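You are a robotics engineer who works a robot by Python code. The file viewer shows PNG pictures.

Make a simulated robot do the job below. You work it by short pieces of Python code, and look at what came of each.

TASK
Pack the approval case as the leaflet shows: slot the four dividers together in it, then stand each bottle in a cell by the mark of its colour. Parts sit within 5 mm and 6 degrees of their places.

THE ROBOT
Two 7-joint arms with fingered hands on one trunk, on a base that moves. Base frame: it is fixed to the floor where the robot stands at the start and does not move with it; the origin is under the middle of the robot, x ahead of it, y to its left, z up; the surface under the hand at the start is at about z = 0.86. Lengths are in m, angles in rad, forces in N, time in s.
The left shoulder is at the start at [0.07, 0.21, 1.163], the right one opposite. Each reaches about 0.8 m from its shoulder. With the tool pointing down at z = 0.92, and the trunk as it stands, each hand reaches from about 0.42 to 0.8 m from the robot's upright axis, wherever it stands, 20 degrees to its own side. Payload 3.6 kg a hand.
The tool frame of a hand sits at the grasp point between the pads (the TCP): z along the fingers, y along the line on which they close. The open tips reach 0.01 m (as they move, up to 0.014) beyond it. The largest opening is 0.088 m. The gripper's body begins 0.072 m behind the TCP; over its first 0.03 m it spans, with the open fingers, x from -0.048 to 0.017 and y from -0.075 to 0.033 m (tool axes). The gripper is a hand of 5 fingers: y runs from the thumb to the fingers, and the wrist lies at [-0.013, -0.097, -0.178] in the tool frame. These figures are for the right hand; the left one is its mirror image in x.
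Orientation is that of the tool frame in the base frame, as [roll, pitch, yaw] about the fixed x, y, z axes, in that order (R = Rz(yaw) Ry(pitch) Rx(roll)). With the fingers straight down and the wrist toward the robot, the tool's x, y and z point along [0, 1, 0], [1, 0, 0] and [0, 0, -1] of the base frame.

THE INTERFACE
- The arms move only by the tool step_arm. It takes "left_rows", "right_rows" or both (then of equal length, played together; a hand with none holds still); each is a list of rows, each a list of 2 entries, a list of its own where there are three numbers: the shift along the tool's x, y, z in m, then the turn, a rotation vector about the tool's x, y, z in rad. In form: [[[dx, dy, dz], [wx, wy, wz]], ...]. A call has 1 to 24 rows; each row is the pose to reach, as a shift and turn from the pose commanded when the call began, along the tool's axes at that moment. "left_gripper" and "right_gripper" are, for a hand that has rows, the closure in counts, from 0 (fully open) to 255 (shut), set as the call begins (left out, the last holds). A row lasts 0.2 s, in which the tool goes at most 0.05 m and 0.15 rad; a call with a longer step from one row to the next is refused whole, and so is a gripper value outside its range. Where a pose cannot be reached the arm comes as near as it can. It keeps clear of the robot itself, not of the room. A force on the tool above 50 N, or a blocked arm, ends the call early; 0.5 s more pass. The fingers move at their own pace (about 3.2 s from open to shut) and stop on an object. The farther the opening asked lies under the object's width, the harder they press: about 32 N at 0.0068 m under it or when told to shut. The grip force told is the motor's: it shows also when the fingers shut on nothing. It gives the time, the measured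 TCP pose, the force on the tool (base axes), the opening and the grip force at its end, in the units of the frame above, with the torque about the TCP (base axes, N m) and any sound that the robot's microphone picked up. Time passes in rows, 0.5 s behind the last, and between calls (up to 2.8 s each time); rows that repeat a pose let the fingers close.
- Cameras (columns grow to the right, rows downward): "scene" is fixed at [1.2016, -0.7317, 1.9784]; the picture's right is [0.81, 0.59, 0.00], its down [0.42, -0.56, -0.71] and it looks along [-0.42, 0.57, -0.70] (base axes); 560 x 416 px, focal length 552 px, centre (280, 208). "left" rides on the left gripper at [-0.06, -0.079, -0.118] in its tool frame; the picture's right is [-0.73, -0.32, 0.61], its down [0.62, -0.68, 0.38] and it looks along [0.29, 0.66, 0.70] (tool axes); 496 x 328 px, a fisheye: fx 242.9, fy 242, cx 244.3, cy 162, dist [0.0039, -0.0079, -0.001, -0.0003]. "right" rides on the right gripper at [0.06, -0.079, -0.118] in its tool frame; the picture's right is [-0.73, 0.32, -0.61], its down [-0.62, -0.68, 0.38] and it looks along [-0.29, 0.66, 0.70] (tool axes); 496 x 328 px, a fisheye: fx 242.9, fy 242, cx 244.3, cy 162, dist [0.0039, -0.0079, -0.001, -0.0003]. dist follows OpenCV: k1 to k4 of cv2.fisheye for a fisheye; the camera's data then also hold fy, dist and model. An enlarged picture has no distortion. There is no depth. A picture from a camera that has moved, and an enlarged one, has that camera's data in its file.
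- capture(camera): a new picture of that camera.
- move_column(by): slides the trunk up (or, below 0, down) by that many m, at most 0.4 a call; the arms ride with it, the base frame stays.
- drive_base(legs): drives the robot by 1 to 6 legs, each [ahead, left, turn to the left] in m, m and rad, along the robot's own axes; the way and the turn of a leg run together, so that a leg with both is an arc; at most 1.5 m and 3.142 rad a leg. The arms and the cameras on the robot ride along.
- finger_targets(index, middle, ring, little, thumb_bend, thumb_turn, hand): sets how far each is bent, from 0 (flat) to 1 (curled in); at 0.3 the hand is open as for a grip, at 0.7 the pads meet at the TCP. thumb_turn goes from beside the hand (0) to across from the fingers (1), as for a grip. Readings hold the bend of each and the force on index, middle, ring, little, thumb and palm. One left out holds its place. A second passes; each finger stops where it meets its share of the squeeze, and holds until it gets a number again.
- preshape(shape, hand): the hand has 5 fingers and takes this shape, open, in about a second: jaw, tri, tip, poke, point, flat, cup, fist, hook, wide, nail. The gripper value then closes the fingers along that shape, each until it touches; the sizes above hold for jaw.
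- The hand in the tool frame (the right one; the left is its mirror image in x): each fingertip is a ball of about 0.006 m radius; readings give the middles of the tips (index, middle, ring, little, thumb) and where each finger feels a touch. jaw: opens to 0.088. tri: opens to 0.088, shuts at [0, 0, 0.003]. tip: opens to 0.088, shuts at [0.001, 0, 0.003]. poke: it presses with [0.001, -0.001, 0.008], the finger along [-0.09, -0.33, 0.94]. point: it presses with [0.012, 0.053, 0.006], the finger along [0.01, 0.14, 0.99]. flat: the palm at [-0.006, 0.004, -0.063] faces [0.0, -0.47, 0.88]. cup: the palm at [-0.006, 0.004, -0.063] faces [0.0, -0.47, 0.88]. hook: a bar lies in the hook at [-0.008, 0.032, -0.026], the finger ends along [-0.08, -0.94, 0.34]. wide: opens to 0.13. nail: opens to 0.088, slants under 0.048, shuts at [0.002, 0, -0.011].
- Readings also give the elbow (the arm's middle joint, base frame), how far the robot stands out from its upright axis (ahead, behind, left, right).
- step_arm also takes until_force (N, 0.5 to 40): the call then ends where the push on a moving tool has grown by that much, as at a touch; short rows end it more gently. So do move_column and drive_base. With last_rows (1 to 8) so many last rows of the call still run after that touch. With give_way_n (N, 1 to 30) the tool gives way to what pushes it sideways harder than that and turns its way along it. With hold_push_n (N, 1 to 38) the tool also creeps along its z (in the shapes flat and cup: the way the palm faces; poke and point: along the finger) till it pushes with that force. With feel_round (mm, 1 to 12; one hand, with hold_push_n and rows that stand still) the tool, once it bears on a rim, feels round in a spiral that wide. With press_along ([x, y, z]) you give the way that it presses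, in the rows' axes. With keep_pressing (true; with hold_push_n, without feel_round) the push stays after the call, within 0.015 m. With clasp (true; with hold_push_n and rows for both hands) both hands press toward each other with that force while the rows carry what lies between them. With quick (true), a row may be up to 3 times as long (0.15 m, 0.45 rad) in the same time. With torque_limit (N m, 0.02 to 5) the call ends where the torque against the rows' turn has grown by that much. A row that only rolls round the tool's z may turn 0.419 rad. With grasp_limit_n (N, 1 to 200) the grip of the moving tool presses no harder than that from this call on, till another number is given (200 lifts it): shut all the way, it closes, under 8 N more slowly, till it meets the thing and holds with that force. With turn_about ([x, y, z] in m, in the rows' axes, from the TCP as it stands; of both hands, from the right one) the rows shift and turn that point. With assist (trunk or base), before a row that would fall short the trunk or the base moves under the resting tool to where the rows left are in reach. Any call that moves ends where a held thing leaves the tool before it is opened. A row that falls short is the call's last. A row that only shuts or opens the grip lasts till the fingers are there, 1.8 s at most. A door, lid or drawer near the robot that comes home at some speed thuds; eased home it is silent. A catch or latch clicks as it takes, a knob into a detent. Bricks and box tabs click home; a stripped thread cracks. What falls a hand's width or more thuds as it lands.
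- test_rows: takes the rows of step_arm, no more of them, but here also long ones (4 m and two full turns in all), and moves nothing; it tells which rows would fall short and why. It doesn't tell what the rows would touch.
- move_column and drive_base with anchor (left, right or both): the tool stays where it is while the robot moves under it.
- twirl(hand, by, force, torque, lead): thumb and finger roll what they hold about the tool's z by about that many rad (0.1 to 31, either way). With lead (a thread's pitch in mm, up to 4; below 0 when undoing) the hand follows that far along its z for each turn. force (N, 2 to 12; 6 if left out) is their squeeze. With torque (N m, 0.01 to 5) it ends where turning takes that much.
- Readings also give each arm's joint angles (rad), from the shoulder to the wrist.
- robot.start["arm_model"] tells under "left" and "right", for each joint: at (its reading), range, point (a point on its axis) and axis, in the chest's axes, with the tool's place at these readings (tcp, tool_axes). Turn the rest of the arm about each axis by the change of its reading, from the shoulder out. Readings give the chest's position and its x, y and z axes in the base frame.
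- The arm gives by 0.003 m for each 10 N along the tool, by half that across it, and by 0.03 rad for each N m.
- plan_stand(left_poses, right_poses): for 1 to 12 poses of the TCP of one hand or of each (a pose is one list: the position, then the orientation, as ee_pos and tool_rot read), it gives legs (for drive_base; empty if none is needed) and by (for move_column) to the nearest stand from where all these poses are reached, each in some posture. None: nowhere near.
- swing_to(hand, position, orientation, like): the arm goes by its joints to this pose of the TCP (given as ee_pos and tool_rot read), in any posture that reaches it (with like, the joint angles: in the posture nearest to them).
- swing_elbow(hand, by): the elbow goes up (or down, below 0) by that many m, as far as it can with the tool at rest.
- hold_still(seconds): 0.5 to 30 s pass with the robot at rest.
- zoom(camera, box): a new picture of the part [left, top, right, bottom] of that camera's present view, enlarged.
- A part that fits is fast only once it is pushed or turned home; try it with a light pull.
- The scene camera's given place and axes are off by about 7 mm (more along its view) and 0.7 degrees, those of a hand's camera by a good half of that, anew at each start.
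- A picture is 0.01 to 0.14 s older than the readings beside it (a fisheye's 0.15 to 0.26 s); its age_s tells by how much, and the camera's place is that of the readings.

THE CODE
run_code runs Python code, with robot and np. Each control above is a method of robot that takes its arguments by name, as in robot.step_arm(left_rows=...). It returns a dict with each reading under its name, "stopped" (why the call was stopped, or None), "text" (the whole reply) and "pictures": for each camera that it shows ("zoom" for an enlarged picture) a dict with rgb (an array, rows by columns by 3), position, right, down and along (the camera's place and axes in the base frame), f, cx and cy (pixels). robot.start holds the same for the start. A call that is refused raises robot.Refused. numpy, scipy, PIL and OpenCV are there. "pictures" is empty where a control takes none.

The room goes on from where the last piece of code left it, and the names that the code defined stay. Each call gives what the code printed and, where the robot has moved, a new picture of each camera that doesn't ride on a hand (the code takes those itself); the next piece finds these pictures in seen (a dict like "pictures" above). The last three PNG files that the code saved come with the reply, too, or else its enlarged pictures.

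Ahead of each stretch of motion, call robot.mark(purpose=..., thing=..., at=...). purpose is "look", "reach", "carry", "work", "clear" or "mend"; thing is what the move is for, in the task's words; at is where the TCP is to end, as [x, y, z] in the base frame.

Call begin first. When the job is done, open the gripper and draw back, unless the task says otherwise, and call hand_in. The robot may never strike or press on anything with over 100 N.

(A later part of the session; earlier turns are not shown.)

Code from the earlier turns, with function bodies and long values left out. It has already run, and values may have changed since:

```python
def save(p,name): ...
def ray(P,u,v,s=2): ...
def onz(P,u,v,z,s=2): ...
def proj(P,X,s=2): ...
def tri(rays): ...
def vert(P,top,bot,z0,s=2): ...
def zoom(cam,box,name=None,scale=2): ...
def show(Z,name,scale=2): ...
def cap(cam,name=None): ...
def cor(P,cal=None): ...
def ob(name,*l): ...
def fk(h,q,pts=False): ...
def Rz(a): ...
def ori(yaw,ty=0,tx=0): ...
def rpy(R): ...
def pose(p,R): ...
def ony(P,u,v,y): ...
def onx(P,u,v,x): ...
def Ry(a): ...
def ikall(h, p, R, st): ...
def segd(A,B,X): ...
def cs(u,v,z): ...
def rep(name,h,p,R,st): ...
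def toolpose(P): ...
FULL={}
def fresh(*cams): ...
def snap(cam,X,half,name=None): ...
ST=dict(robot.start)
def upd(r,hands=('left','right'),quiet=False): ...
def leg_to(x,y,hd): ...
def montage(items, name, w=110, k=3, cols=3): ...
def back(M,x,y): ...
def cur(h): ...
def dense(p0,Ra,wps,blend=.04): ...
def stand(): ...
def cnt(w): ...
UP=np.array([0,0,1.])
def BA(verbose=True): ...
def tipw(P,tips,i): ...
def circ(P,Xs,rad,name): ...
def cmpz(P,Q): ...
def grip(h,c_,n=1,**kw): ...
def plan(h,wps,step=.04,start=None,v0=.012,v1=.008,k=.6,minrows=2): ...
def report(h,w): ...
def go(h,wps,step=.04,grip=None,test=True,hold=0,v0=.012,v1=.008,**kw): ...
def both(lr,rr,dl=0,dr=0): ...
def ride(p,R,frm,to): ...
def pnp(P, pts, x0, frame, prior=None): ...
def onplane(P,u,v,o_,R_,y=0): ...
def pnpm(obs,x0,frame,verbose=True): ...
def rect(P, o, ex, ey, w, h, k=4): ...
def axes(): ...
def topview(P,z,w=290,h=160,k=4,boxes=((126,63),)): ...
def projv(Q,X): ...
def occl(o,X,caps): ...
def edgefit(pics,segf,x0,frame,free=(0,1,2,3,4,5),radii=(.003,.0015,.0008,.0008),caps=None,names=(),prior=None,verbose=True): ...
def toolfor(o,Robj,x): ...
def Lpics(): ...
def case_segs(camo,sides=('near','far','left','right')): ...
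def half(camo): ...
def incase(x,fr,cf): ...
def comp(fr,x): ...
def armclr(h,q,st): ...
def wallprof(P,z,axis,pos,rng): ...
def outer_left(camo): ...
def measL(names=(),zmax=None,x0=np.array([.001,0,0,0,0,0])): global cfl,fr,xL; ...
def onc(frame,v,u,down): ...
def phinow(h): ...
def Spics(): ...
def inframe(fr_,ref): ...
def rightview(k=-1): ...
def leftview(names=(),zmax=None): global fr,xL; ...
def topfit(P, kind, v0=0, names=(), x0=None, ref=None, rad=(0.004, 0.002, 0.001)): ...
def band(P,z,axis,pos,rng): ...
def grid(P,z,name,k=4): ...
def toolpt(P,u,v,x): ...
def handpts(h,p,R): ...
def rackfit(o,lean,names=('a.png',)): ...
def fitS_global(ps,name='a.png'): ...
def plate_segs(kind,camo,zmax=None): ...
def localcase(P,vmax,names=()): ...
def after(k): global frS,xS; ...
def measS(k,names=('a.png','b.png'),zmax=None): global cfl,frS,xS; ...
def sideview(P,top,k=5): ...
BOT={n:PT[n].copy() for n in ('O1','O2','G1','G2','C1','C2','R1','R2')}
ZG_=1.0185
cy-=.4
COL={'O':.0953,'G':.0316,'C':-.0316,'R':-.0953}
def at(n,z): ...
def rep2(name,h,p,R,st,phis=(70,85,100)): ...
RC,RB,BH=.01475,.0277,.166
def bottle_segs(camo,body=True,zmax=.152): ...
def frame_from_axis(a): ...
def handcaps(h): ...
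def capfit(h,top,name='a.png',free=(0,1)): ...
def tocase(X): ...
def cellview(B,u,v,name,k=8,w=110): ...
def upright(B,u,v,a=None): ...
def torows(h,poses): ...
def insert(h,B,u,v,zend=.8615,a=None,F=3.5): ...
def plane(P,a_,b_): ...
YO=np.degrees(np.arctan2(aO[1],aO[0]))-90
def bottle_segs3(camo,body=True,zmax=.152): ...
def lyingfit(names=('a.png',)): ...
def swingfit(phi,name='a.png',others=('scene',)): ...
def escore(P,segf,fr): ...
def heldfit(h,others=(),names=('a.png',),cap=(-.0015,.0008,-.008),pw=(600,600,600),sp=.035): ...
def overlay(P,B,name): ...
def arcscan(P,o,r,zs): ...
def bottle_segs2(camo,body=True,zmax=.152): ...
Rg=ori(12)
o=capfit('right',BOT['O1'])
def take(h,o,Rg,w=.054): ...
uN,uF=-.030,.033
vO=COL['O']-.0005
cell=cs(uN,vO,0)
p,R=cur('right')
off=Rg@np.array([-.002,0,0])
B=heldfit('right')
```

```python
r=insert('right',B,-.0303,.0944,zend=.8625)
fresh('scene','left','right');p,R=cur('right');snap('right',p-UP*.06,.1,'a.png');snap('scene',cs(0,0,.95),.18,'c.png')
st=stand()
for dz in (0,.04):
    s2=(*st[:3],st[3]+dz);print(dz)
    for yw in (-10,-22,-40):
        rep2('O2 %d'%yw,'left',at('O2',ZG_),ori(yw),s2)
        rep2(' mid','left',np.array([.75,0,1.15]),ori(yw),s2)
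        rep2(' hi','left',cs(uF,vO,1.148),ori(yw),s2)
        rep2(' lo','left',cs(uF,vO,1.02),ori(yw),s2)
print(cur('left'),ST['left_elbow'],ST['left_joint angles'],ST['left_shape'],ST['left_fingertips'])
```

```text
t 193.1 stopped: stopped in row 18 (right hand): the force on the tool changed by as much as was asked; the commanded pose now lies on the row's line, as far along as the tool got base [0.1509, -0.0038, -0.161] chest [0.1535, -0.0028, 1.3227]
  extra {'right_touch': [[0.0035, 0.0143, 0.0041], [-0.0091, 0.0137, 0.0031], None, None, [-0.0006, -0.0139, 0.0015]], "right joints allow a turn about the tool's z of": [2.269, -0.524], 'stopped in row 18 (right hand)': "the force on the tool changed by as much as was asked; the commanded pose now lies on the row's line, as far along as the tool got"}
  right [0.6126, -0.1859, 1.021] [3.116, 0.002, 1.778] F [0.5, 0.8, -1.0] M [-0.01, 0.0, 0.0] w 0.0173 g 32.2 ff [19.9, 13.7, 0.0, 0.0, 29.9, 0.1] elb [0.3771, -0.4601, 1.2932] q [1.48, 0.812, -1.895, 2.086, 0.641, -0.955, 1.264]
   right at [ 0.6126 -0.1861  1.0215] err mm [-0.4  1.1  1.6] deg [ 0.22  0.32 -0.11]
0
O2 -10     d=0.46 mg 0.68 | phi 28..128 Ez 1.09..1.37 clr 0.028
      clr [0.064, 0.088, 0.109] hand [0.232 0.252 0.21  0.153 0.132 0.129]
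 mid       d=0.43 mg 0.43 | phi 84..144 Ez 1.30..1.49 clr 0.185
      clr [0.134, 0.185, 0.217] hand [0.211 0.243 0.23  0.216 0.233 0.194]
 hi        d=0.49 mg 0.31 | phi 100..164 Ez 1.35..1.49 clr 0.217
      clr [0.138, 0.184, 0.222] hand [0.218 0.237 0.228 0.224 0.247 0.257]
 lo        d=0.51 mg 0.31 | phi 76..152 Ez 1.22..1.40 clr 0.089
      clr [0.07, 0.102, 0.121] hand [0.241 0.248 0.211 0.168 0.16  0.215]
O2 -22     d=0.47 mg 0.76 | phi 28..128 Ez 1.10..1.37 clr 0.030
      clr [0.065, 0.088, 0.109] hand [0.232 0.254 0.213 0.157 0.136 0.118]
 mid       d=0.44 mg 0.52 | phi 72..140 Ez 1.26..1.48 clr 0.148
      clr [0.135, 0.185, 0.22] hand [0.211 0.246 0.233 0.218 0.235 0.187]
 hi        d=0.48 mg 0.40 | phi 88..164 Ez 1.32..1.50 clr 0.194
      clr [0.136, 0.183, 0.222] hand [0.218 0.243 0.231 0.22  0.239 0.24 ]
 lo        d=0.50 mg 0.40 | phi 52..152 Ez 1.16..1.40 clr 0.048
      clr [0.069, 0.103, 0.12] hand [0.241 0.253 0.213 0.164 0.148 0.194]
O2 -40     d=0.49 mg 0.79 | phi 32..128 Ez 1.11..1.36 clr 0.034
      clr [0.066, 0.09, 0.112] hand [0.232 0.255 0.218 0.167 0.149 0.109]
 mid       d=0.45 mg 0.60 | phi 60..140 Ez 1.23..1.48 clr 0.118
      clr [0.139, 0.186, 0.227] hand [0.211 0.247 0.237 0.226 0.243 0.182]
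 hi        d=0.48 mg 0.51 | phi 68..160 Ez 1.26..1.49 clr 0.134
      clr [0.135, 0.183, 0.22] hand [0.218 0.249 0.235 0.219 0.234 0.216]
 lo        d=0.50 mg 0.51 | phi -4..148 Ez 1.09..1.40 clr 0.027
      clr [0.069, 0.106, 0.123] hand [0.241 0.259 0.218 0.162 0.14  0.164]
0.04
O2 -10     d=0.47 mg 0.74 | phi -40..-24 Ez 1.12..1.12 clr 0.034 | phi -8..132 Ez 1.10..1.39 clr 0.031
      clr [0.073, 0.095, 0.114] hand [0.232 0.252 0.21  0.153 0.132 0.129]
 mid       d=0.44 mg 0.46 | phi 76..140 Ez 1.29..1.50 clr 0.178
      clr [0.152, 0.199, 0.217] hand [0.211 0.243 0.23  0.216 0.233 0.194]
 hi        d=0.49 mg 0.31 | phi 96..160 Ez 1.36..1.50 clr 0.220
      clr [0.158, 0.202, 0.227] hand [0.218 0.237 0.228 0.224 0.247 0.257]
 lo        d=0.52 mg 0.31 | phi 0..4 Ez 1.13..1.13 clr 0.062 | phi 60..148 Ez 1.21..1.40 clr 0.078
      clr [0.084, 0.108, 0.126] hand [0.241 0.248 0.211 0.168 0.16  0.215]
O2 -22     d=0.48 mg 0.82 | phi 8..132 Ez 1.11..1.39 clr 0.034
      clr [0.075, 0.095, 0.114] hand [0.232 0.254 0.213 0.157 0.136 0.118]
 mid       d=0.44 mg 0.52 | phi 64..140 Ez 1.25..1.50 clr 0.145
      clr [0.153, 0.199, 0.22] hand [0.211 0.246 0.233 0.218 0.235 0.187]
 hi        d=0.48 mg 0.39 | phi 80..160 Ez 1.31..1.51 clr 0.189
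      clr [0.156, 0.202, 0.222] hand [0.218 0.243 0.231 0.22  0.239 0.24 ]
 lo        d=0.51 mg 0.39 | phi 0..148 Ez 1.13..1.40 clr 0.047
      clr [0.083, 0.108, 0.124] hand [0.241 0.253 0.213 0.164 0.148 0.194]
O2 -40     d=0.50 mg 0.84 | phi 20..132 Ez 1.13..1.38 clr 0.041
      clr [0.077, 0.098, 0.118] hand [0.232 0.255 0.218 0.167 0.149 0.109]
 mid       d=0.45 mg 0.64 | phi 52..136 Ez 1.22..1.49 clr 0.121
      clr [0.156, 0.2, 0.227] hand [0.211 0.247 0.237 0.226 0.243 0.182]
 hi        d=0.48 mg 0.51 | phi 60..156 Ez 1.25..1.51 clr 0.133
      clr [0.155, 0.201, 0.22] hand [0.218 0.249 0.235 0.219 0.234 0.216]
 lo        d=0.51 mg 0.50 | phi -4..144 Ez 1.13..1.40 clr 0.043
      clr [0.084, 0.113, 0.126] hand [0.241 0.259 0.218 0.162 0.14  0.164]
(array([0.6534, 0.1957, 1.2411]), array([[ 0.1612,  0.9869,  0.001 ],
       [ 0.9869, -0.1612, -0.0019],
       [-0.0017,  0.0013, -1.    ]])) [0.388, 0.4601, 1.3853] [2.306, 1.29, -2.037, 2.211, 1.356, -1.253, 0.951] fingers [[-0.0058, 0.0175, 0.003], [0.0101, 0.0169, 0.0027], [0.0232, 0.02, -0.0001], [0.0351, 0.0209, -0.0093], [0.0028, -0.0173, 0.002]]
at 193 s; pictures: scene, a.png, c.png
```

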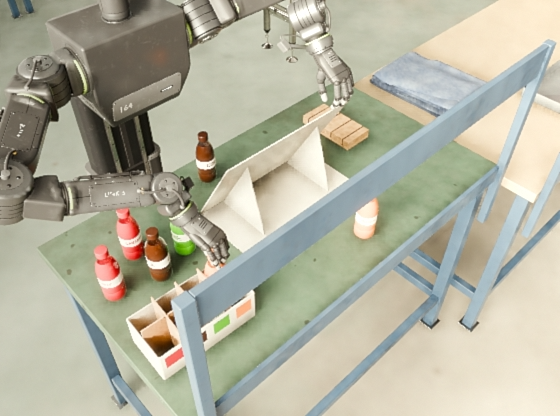

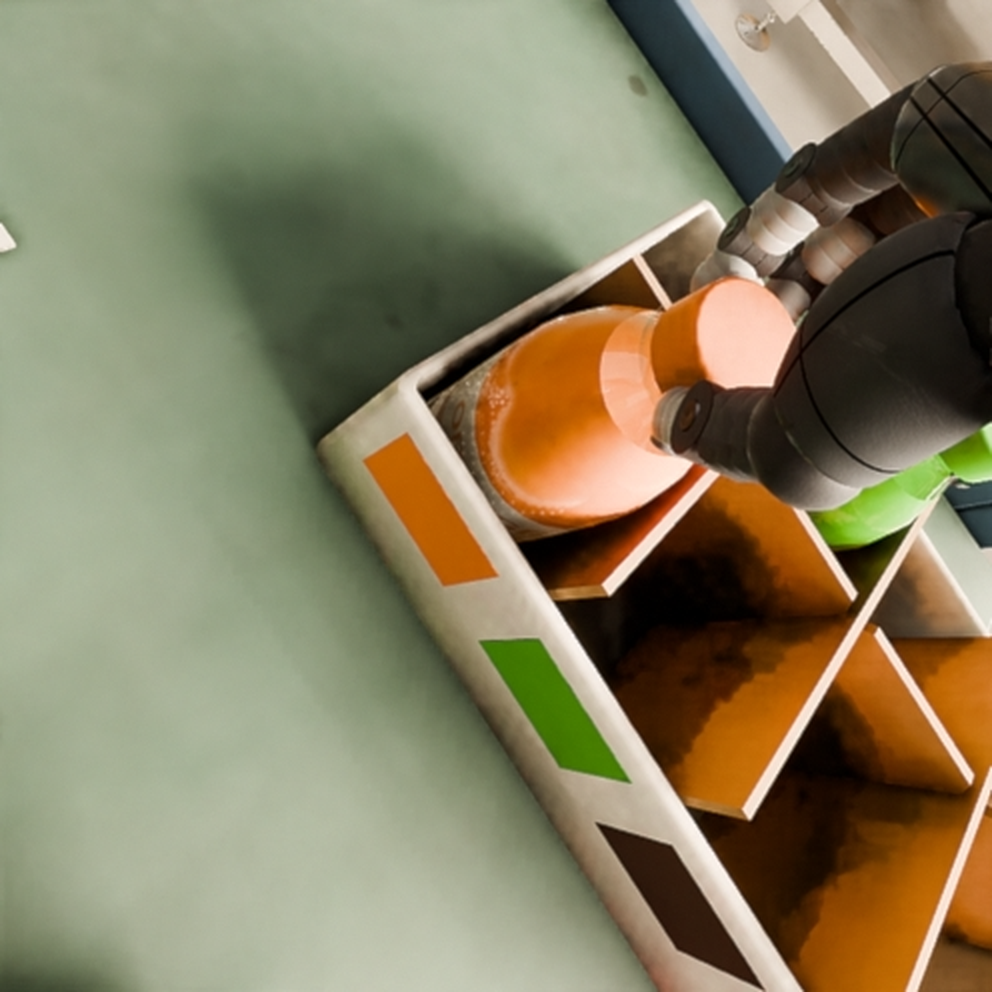

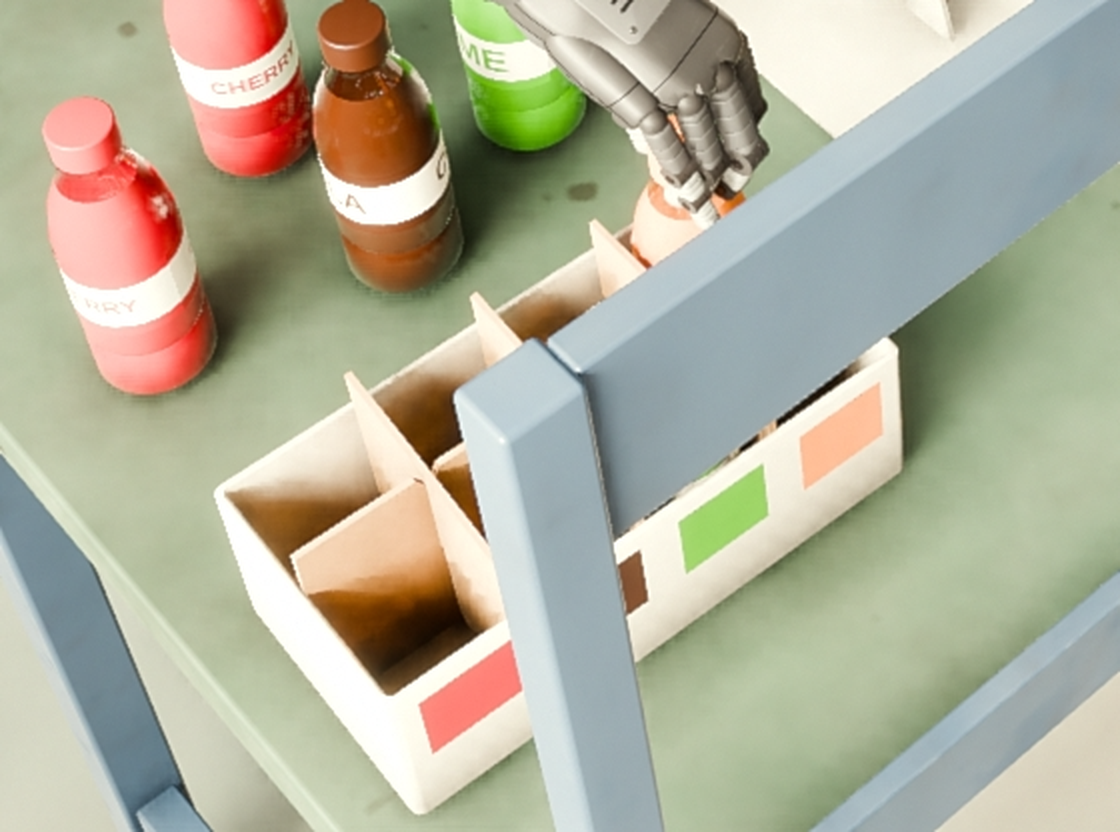

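```python
p,R=cur('right');park=np.array([.57,-.41,1.12]);YL=cy-10;RL=ori(YL)
robot.mark(purpose='clear',thing='orange bottle',at=list(map(float,park)))
grip('right',cnt(.046),1);assert ST['right_width']>.04
upd(robot.move_column(by=.045))
robot.mark(purpose='reach',thing='orange bottle',at=list(map(float,at('O2',ZG_))))
p,R=cur('right');hv=at('O2',1.066)-RL[:,0]*.0015
rr,_=plan('right',[(p+[-.008,-.02,.035],ori(14),.02),(park,ori(40))],step=.03,v0=.008)
lr,_=plan('left',[(hv+[-.025,0,.075],ori(YL+3),.05),(hv,RL)],step=.025,v0=.008,v1=.006)
print(len(lr),len(rr))
n=max(len(lr),len(rr));lr+=[lr[-1]]*(n-len(lr));rr+=[rr[-1]]*(n-len(rr))
t=robot.test_rows(left_rows=lr,right_rows=rr)['text'];print(t);assert t.startswith('every row')
upd(robot.step_arm(left_rows=lr,right_rows=rr,left_gripper=cnt(.062),right_gripper=cnt(.062),grasp_limit_n=200));report('left',(hv,RL))
print(ST['left_shape'],ST['left_fingertips'],armclr('left',np.array(ST['left_joint angles']),stand()))
o=capfit('left',BOT['O2']);show(FULL['right'],'b.png')
```

```text
t 194.9 stopped: None base [0.1509, -0.0038, -0.161] chest [0.1533, -0.0028, 1.3227]
  extra {'left_mean force': [0.19, 0.05, -0.12], 'right_mean force': [0.03, 0.07, -0.13], "right joints allow a turn about the tool's z of": [2.269, -0.524]}
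  right [0.6128, -0.1862, 1.0213] [3.115, 0.002, 1.78] F [0.2, 0.2, 0.0] M [0.0, -0.02, 0.0] w 0.0465 g 0.1 ff [0.0, 0.0, 0.0, 0.0, 0.1, 0.1] elb [0.3762, -0.46, 1.2933] q [1.477, 0.813, -1.895, 2.089, 0.637, -0.956, 1.265]
  tips [[0.0042, 0.029, 0.0035], [-0.0081, 0.0287, 0.0042], [-0.0227, 0.0289, 0.0011], [-0.0352, 0.0362, -0.0111], [0.0001, -0.0302, 0.0034]]
t 196.3 stopped: None base [0.1509, -0.0038, -0.161] chest [0.1523, -0.0025, 1.3675]
  left [0.6537, 0.1965, 1.2849] [-3.14, 0.001, 1.408] F [-0.1, 0.4, 0.5] M [-0.01, 0.02, 0.0] w 0.02 g 0.1 ff [0.0, 0.0, 0.0, 0.0, 0.0, 0.1] elb [0.3879, 0.4645, 1.4319] q [2.321, 1.288, -2.053, 2.211, 1.36, -1.248, 0.951]
  right [0.6119, -0.1859, 1.0663] [3.115, 0.002, 1.78] F [-0.3, -0.4, 0.2] M [0.02, 0.01, -0.01] w 0.0465 g 0.1 ff [0.0, 0.0, 0.0, 0.1, 0.0, 0.0] elb [0.3773, -0.4618, 1.3374] q [1.475, 0.812, -1.89, 2.086, 0.639, -0.956, 1.262]
13 11
every row is in reach
left fingertips at the last pose, as now bent (base frame): [[0.797, 0.2, 1.063], [0.803, 0.214, 1.063], [0.809, 0.225, 1.066], [0.816, 0.236, 1.076], [0.767, 0.221, 1.064]]
right fingertips at the last pose, as now bent (base frame): [[0.59, -0.389, 1.116], [0.599, -0.398, 1.116], [0.608, -0.409, 1.119], [0.618, -0.418, 1.13], [0.548, -0.43, 1.117]]
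t 200.0 stopped: None base [0.1509, -0.0038, -0.161] chest [0.1519, -0.0035, 1.3681]
  extra {"left joints allow a turn about the tool's z of": [0.0, -2.094], "right joints allow a turn about the tool's z of": [2.269, -1.222]}
  left [0.7824, 0.2115, 1.0634] [-3.137, 0.003, 1.192] F [0.0, 0.6, -0.8] M [0.0, -0.03, 0.0] w 0.0599 g 0.1 ff [0.1, 0.0, 0.0, 0.0, 0.1, 0.1] elb [0.4781, 0.4032, 1.3753] q [1.693, 1.0, -2.149, 1.571, 1.251, -0.513, 0.607]
  right [0.5699, -0.411, 1.119] [3.137, 0.007, 2.271] F [0.0, 0.3, -0.6] M [-0.02, -0.01, -0.04] w 0.0629 g 0.0 ff [0.1, 0.1, 0.1, 0.0, 0.0, 0.0] elb [0.2202, -0.5276, 1.3659] q [1.689, 1.382, -1.929, 1.812, 1.906, -0.757, -0.632]
   left at [0.7815 0.2102 1.0638] err mm [-2.7  0.5 -2.2] deg [0.02 0.21 0.33]
jaw [[-0.0054, 0.037, 0.0035], [0.0097, 0.0359, 0.0025], [0.023, 0.037, 0.0], [0.035, 0.0379, -0.0104], [-0.0002, -0.0383, 0.0021]] 0.16069816433080233
  cap [0.7846 0.2111 1.026 ] in tool mm [ 2.   2.7 37.7]
at 200 s; pictures: scene, a.png, b.png
```

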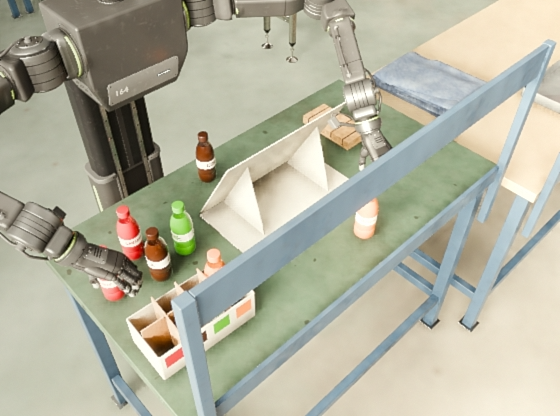

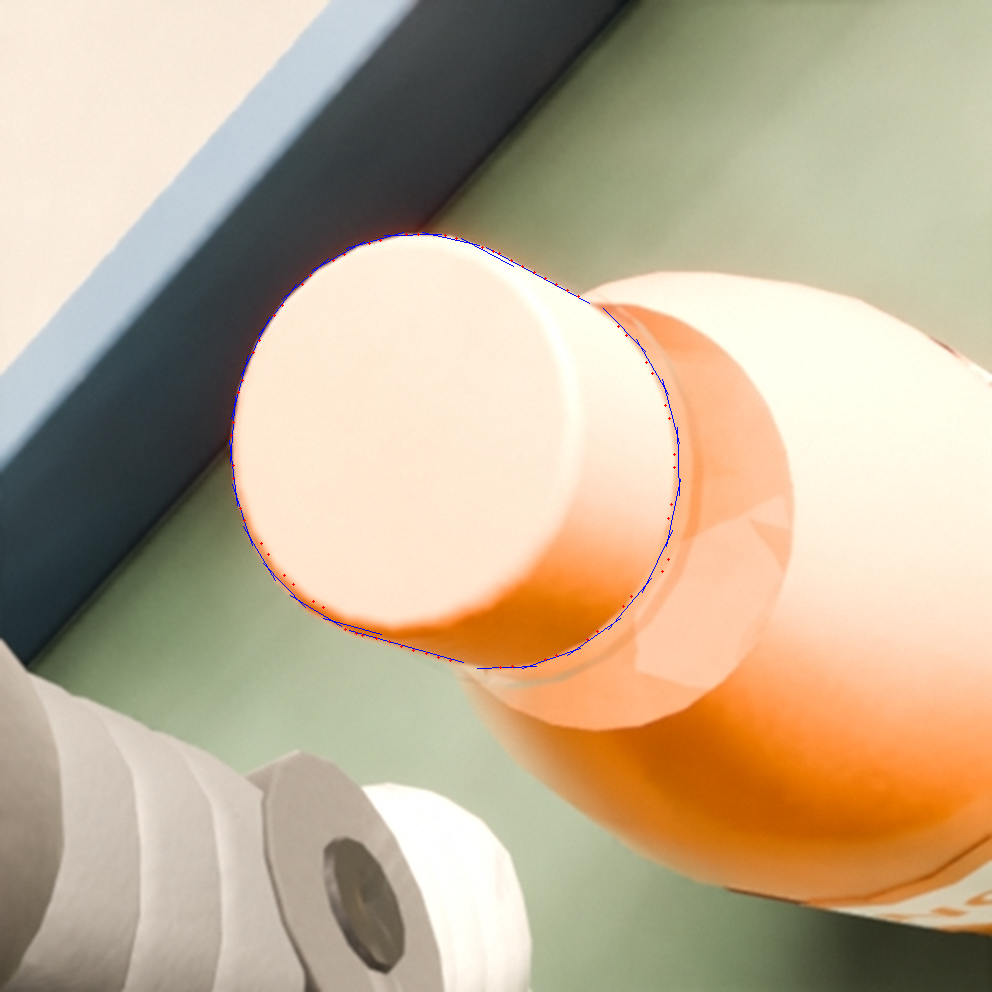

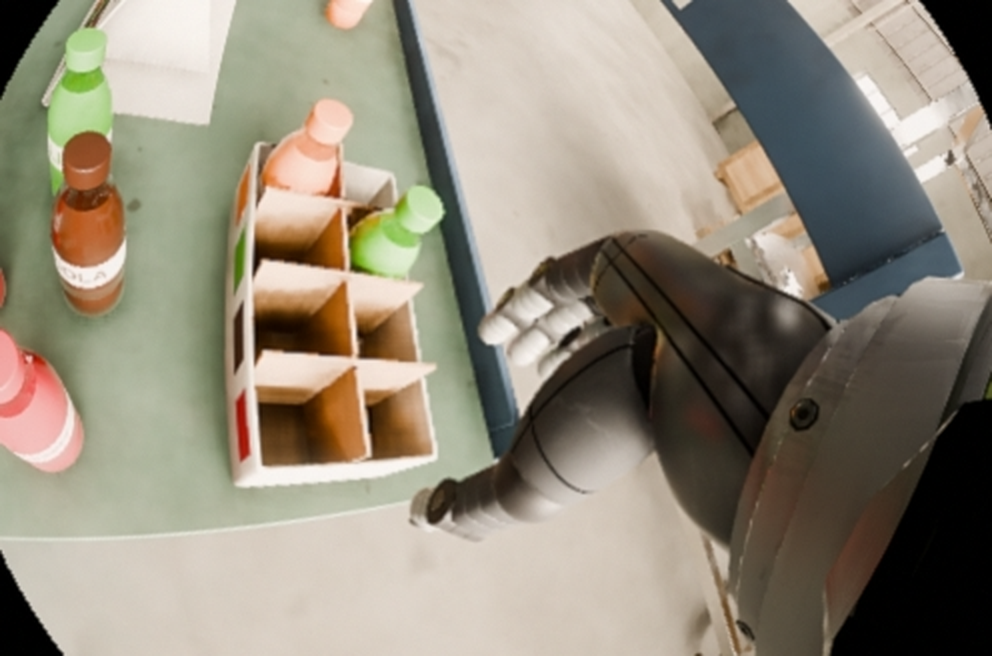

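```python
take('left',o,RL)
print(armclr('left',np.array(ST['left_joint angles']),stand()))
B=heldfit('left',names=('b.png',))
```

```text
t 201.5 stopped: None base [0.1509, -0.0038, -0.161] chest [0.152, -0.0035, 1.3681]
  extra {"left joints allow a turn about the tool's z of": [0.0, -2.094]}
  left [0.7843, 0.2109, 1.0208] [3.138, -0.002, 1.184] F [0.5, -0.4, 0.7] M [0.02, 0.01, 0.0] w 0.053 g 0.1 ff [0.0, 0.1, 0.0, 0.1, 0.0, 0.0] elb [0.4837, 0.3941, 1.3529] q [1.574, 0.953, -2.135, 1.489, 1.171, -0.421, 0.658]
   left at [0.7853 0.2107 1.0209] err mm [1.3 1.1 2.4] deg [-0.06 -0.36 -0.14]
  cap [0.7851 0.2114 1.026 ] in tool mm [ 0.6 -0.4 -5.1]
t 203.5 stopped: None base [0.1509, -0.0038, -0.161] chest [0.1518, -0.0035, 1.3681]
  extra {'left_mean force': [0.27, -0.09, 0.07], 'left_touch': [[-0.0016, 0.0137, 0.0033], [0.0091, 0.015, 0.003], None, None, [0.0017, -0.0132, 0.0018]], 'right_mean force': [-0.12, -0.03, -0.11], "left joints allow a turn about the tool's z of": [0.0, -2.094]}
  left [0.784, 0.2085, 1.02] [3.138, 0.0, 1.184] F [0.7, -0.6, -0.6] M [-0.02, -0.08, -0.01] w 0.0194 g 29.8 ff [17.6, 8.6, 0.0, 0.1, 23.0, 0.0] elb [0.4834, 0.3912, 1.3524] q [1.569, 0.953, -2.131, 1.492, 1.157, -0.421, 0.67]
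[[-0.0031, 0.0175, 0.0035], [0.0109, 0.0178, 0.003], [0.0234, 0.0121, 0.0007], [0.0361, 0.0133, -0.0106], [-0.0001, -0.0163, 0.0024]]
0.12707932427617866
  scores [0.91, 0.91, 0.91, 0.91, 0.91, 0.91, 0.91, 0.71, 0.51]
fit mm [1.8 0.9 1.3] deg [ 0.88 -0.22  0.  ] n [172] med res 0.1
  top [  55.3  520.2 1025.7] foot [ 53.6 520.1 859.7] tilt u,v deg [-0.6  -0.05] cap in tool [ 3.3  1.7 -6.7]
at 204 s; pictures: scene, a.png, b.png
```

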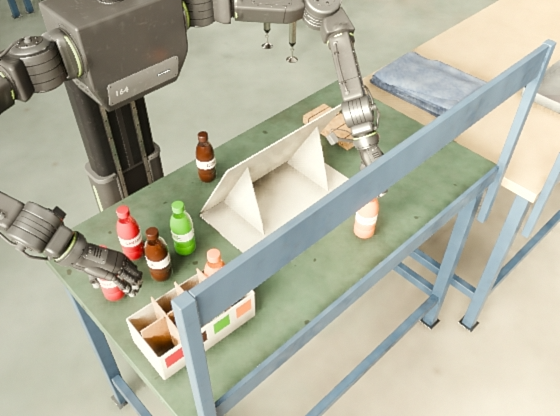

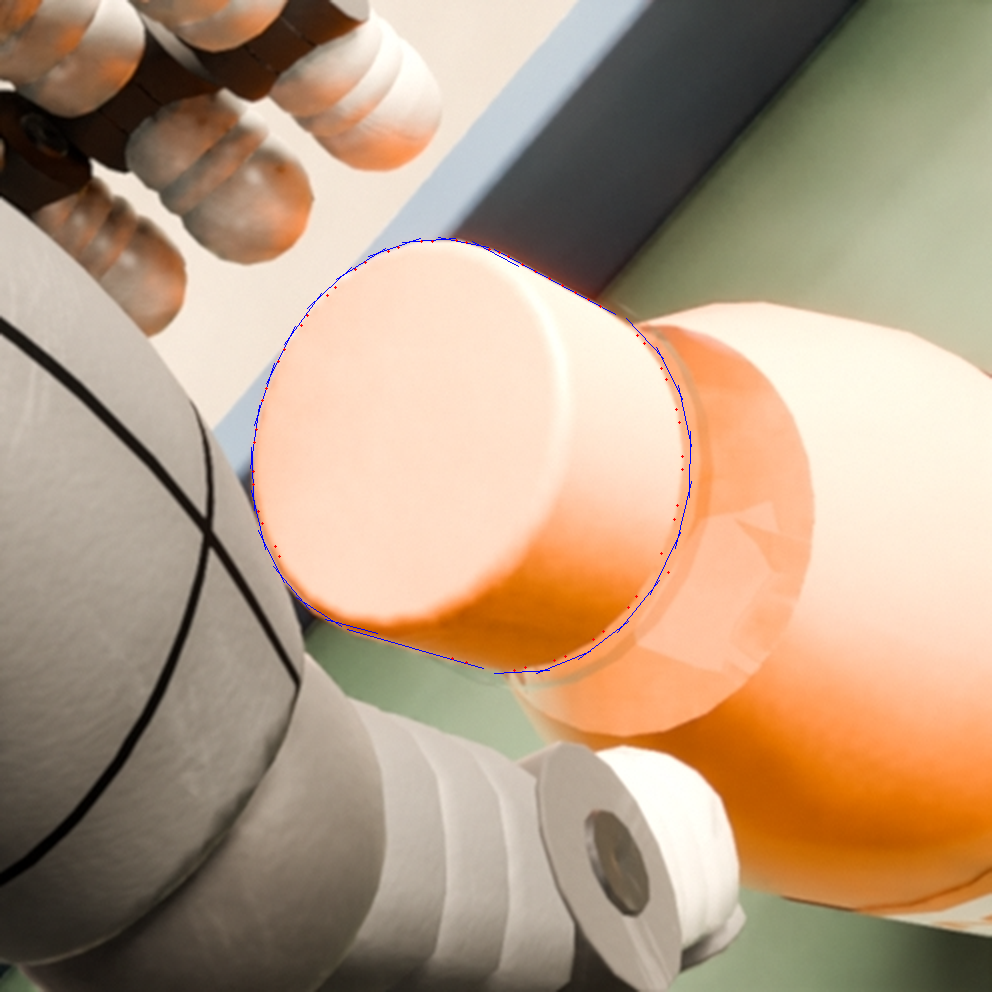

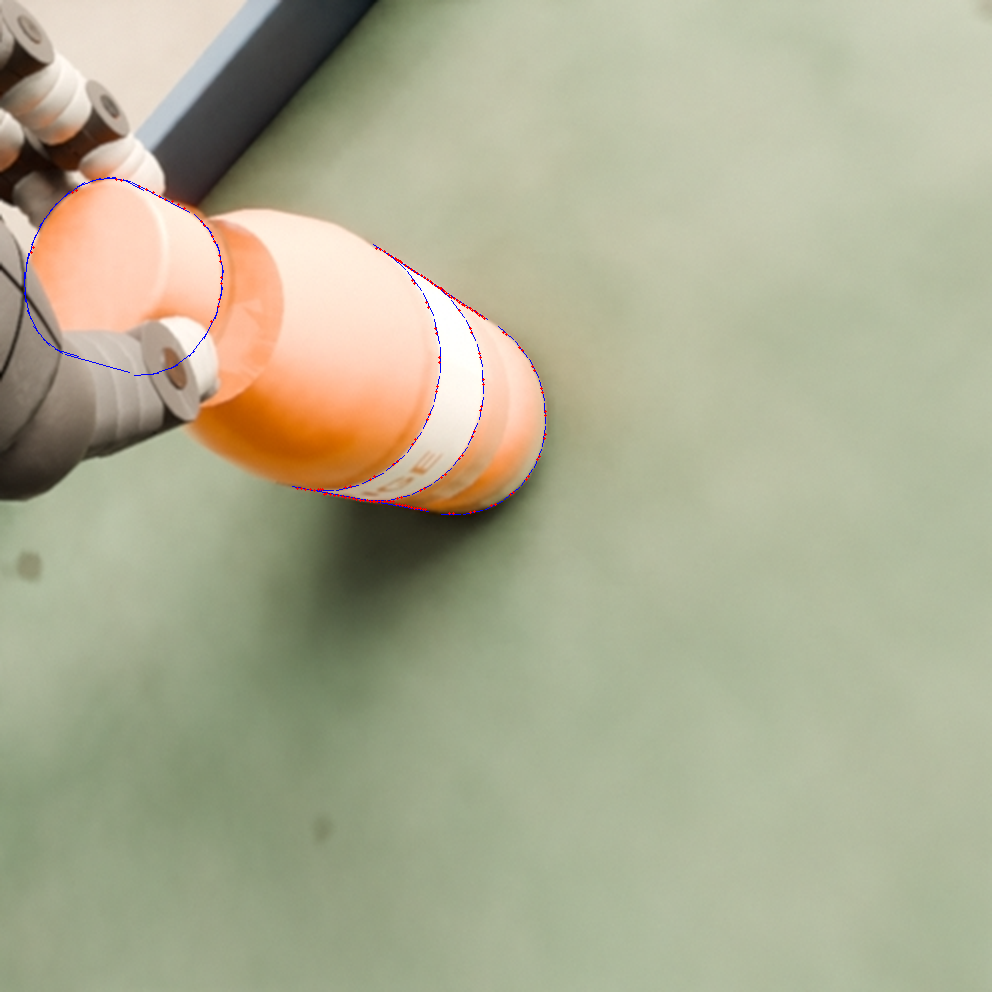

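```python
vO=.0944;cell=cs(uF,vO,0);p,R=cur('left');Rp=ori(YL,0,-1.3)
robot.mark(purpose='carry',thing='orange bottle',at=[float(cell[0]),float(cell[1]),1.022])
off=Rp@np.array([.003,.0015,0])
go('left',[(p+[-.003,-.008,.06],RL,.045),(np.array([.755,.04,1.155]),Rp,.08),(cs(.055,.18,1.16),Rp,.05),(cell-off+UP*1.15,Rp)],step=.035,v0=.008,v1=.005,hold=1)
print(armclr('left',np.array(ST['left_joint angles']),stand()))
B=heldfit('left',cap=(-.003,.0015,-.007));cellview(B,uF,vO,'b.png');overlay(snap('right',B['foot'],.12),B,'c.png')
```

```text
t 208.5 stopped: None base [0.1509, -0.0038, -0.161] chest [0.1531, -0.0067, 1.3671]
  extra {'left_touch': [[-0.0041, 0.0123, 0.0046], [0.0087, 0.0143, 0.0031], None, None, [-0.0017, -0.0124, 0.0013]], "left joints allow a turn about the tool's z of": [1.92, -0.873]}
  left [0.675, -0.2014, 1.1493] [3.123, 0.0, 1.188] F [-0.2, 0.2, -2.7] M [-0.03, 0.05, -0.01] w 0.016 g 31.8 ff [19.0, 13.7, 0.0, 0.0, 26.9, 0.0] elb [0.5507, 0.1324, 1.4066] q [1.726, 0.049, -1.888, 1.496, 1.059, -1.1, 1.447]
   left at [ 0.6752 -0.2014  1.1491] err mm [ 1.7  2.3 -0.9] deg [ 0.08  0.12 -0.  ]
0.22137776673468046
  scores [0.86, 0.86, 0.86, 0.86, 0.71, 0.56, 0.53, 0.51, 0.49]
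fit mm [ 0.2 -0.   1.3] deg [1.26 1.07 0.  ] n [159] med res 0.11
  top [  34.1   97.2 1154.8] foot [ 34.3 100.4 988.9] tilt u,v deg [0.09 1.1 ] cap in tool [ 3.2  1.5 -5.7]
at 209 s; pictures: scene, a.png, b.png, c.png
```

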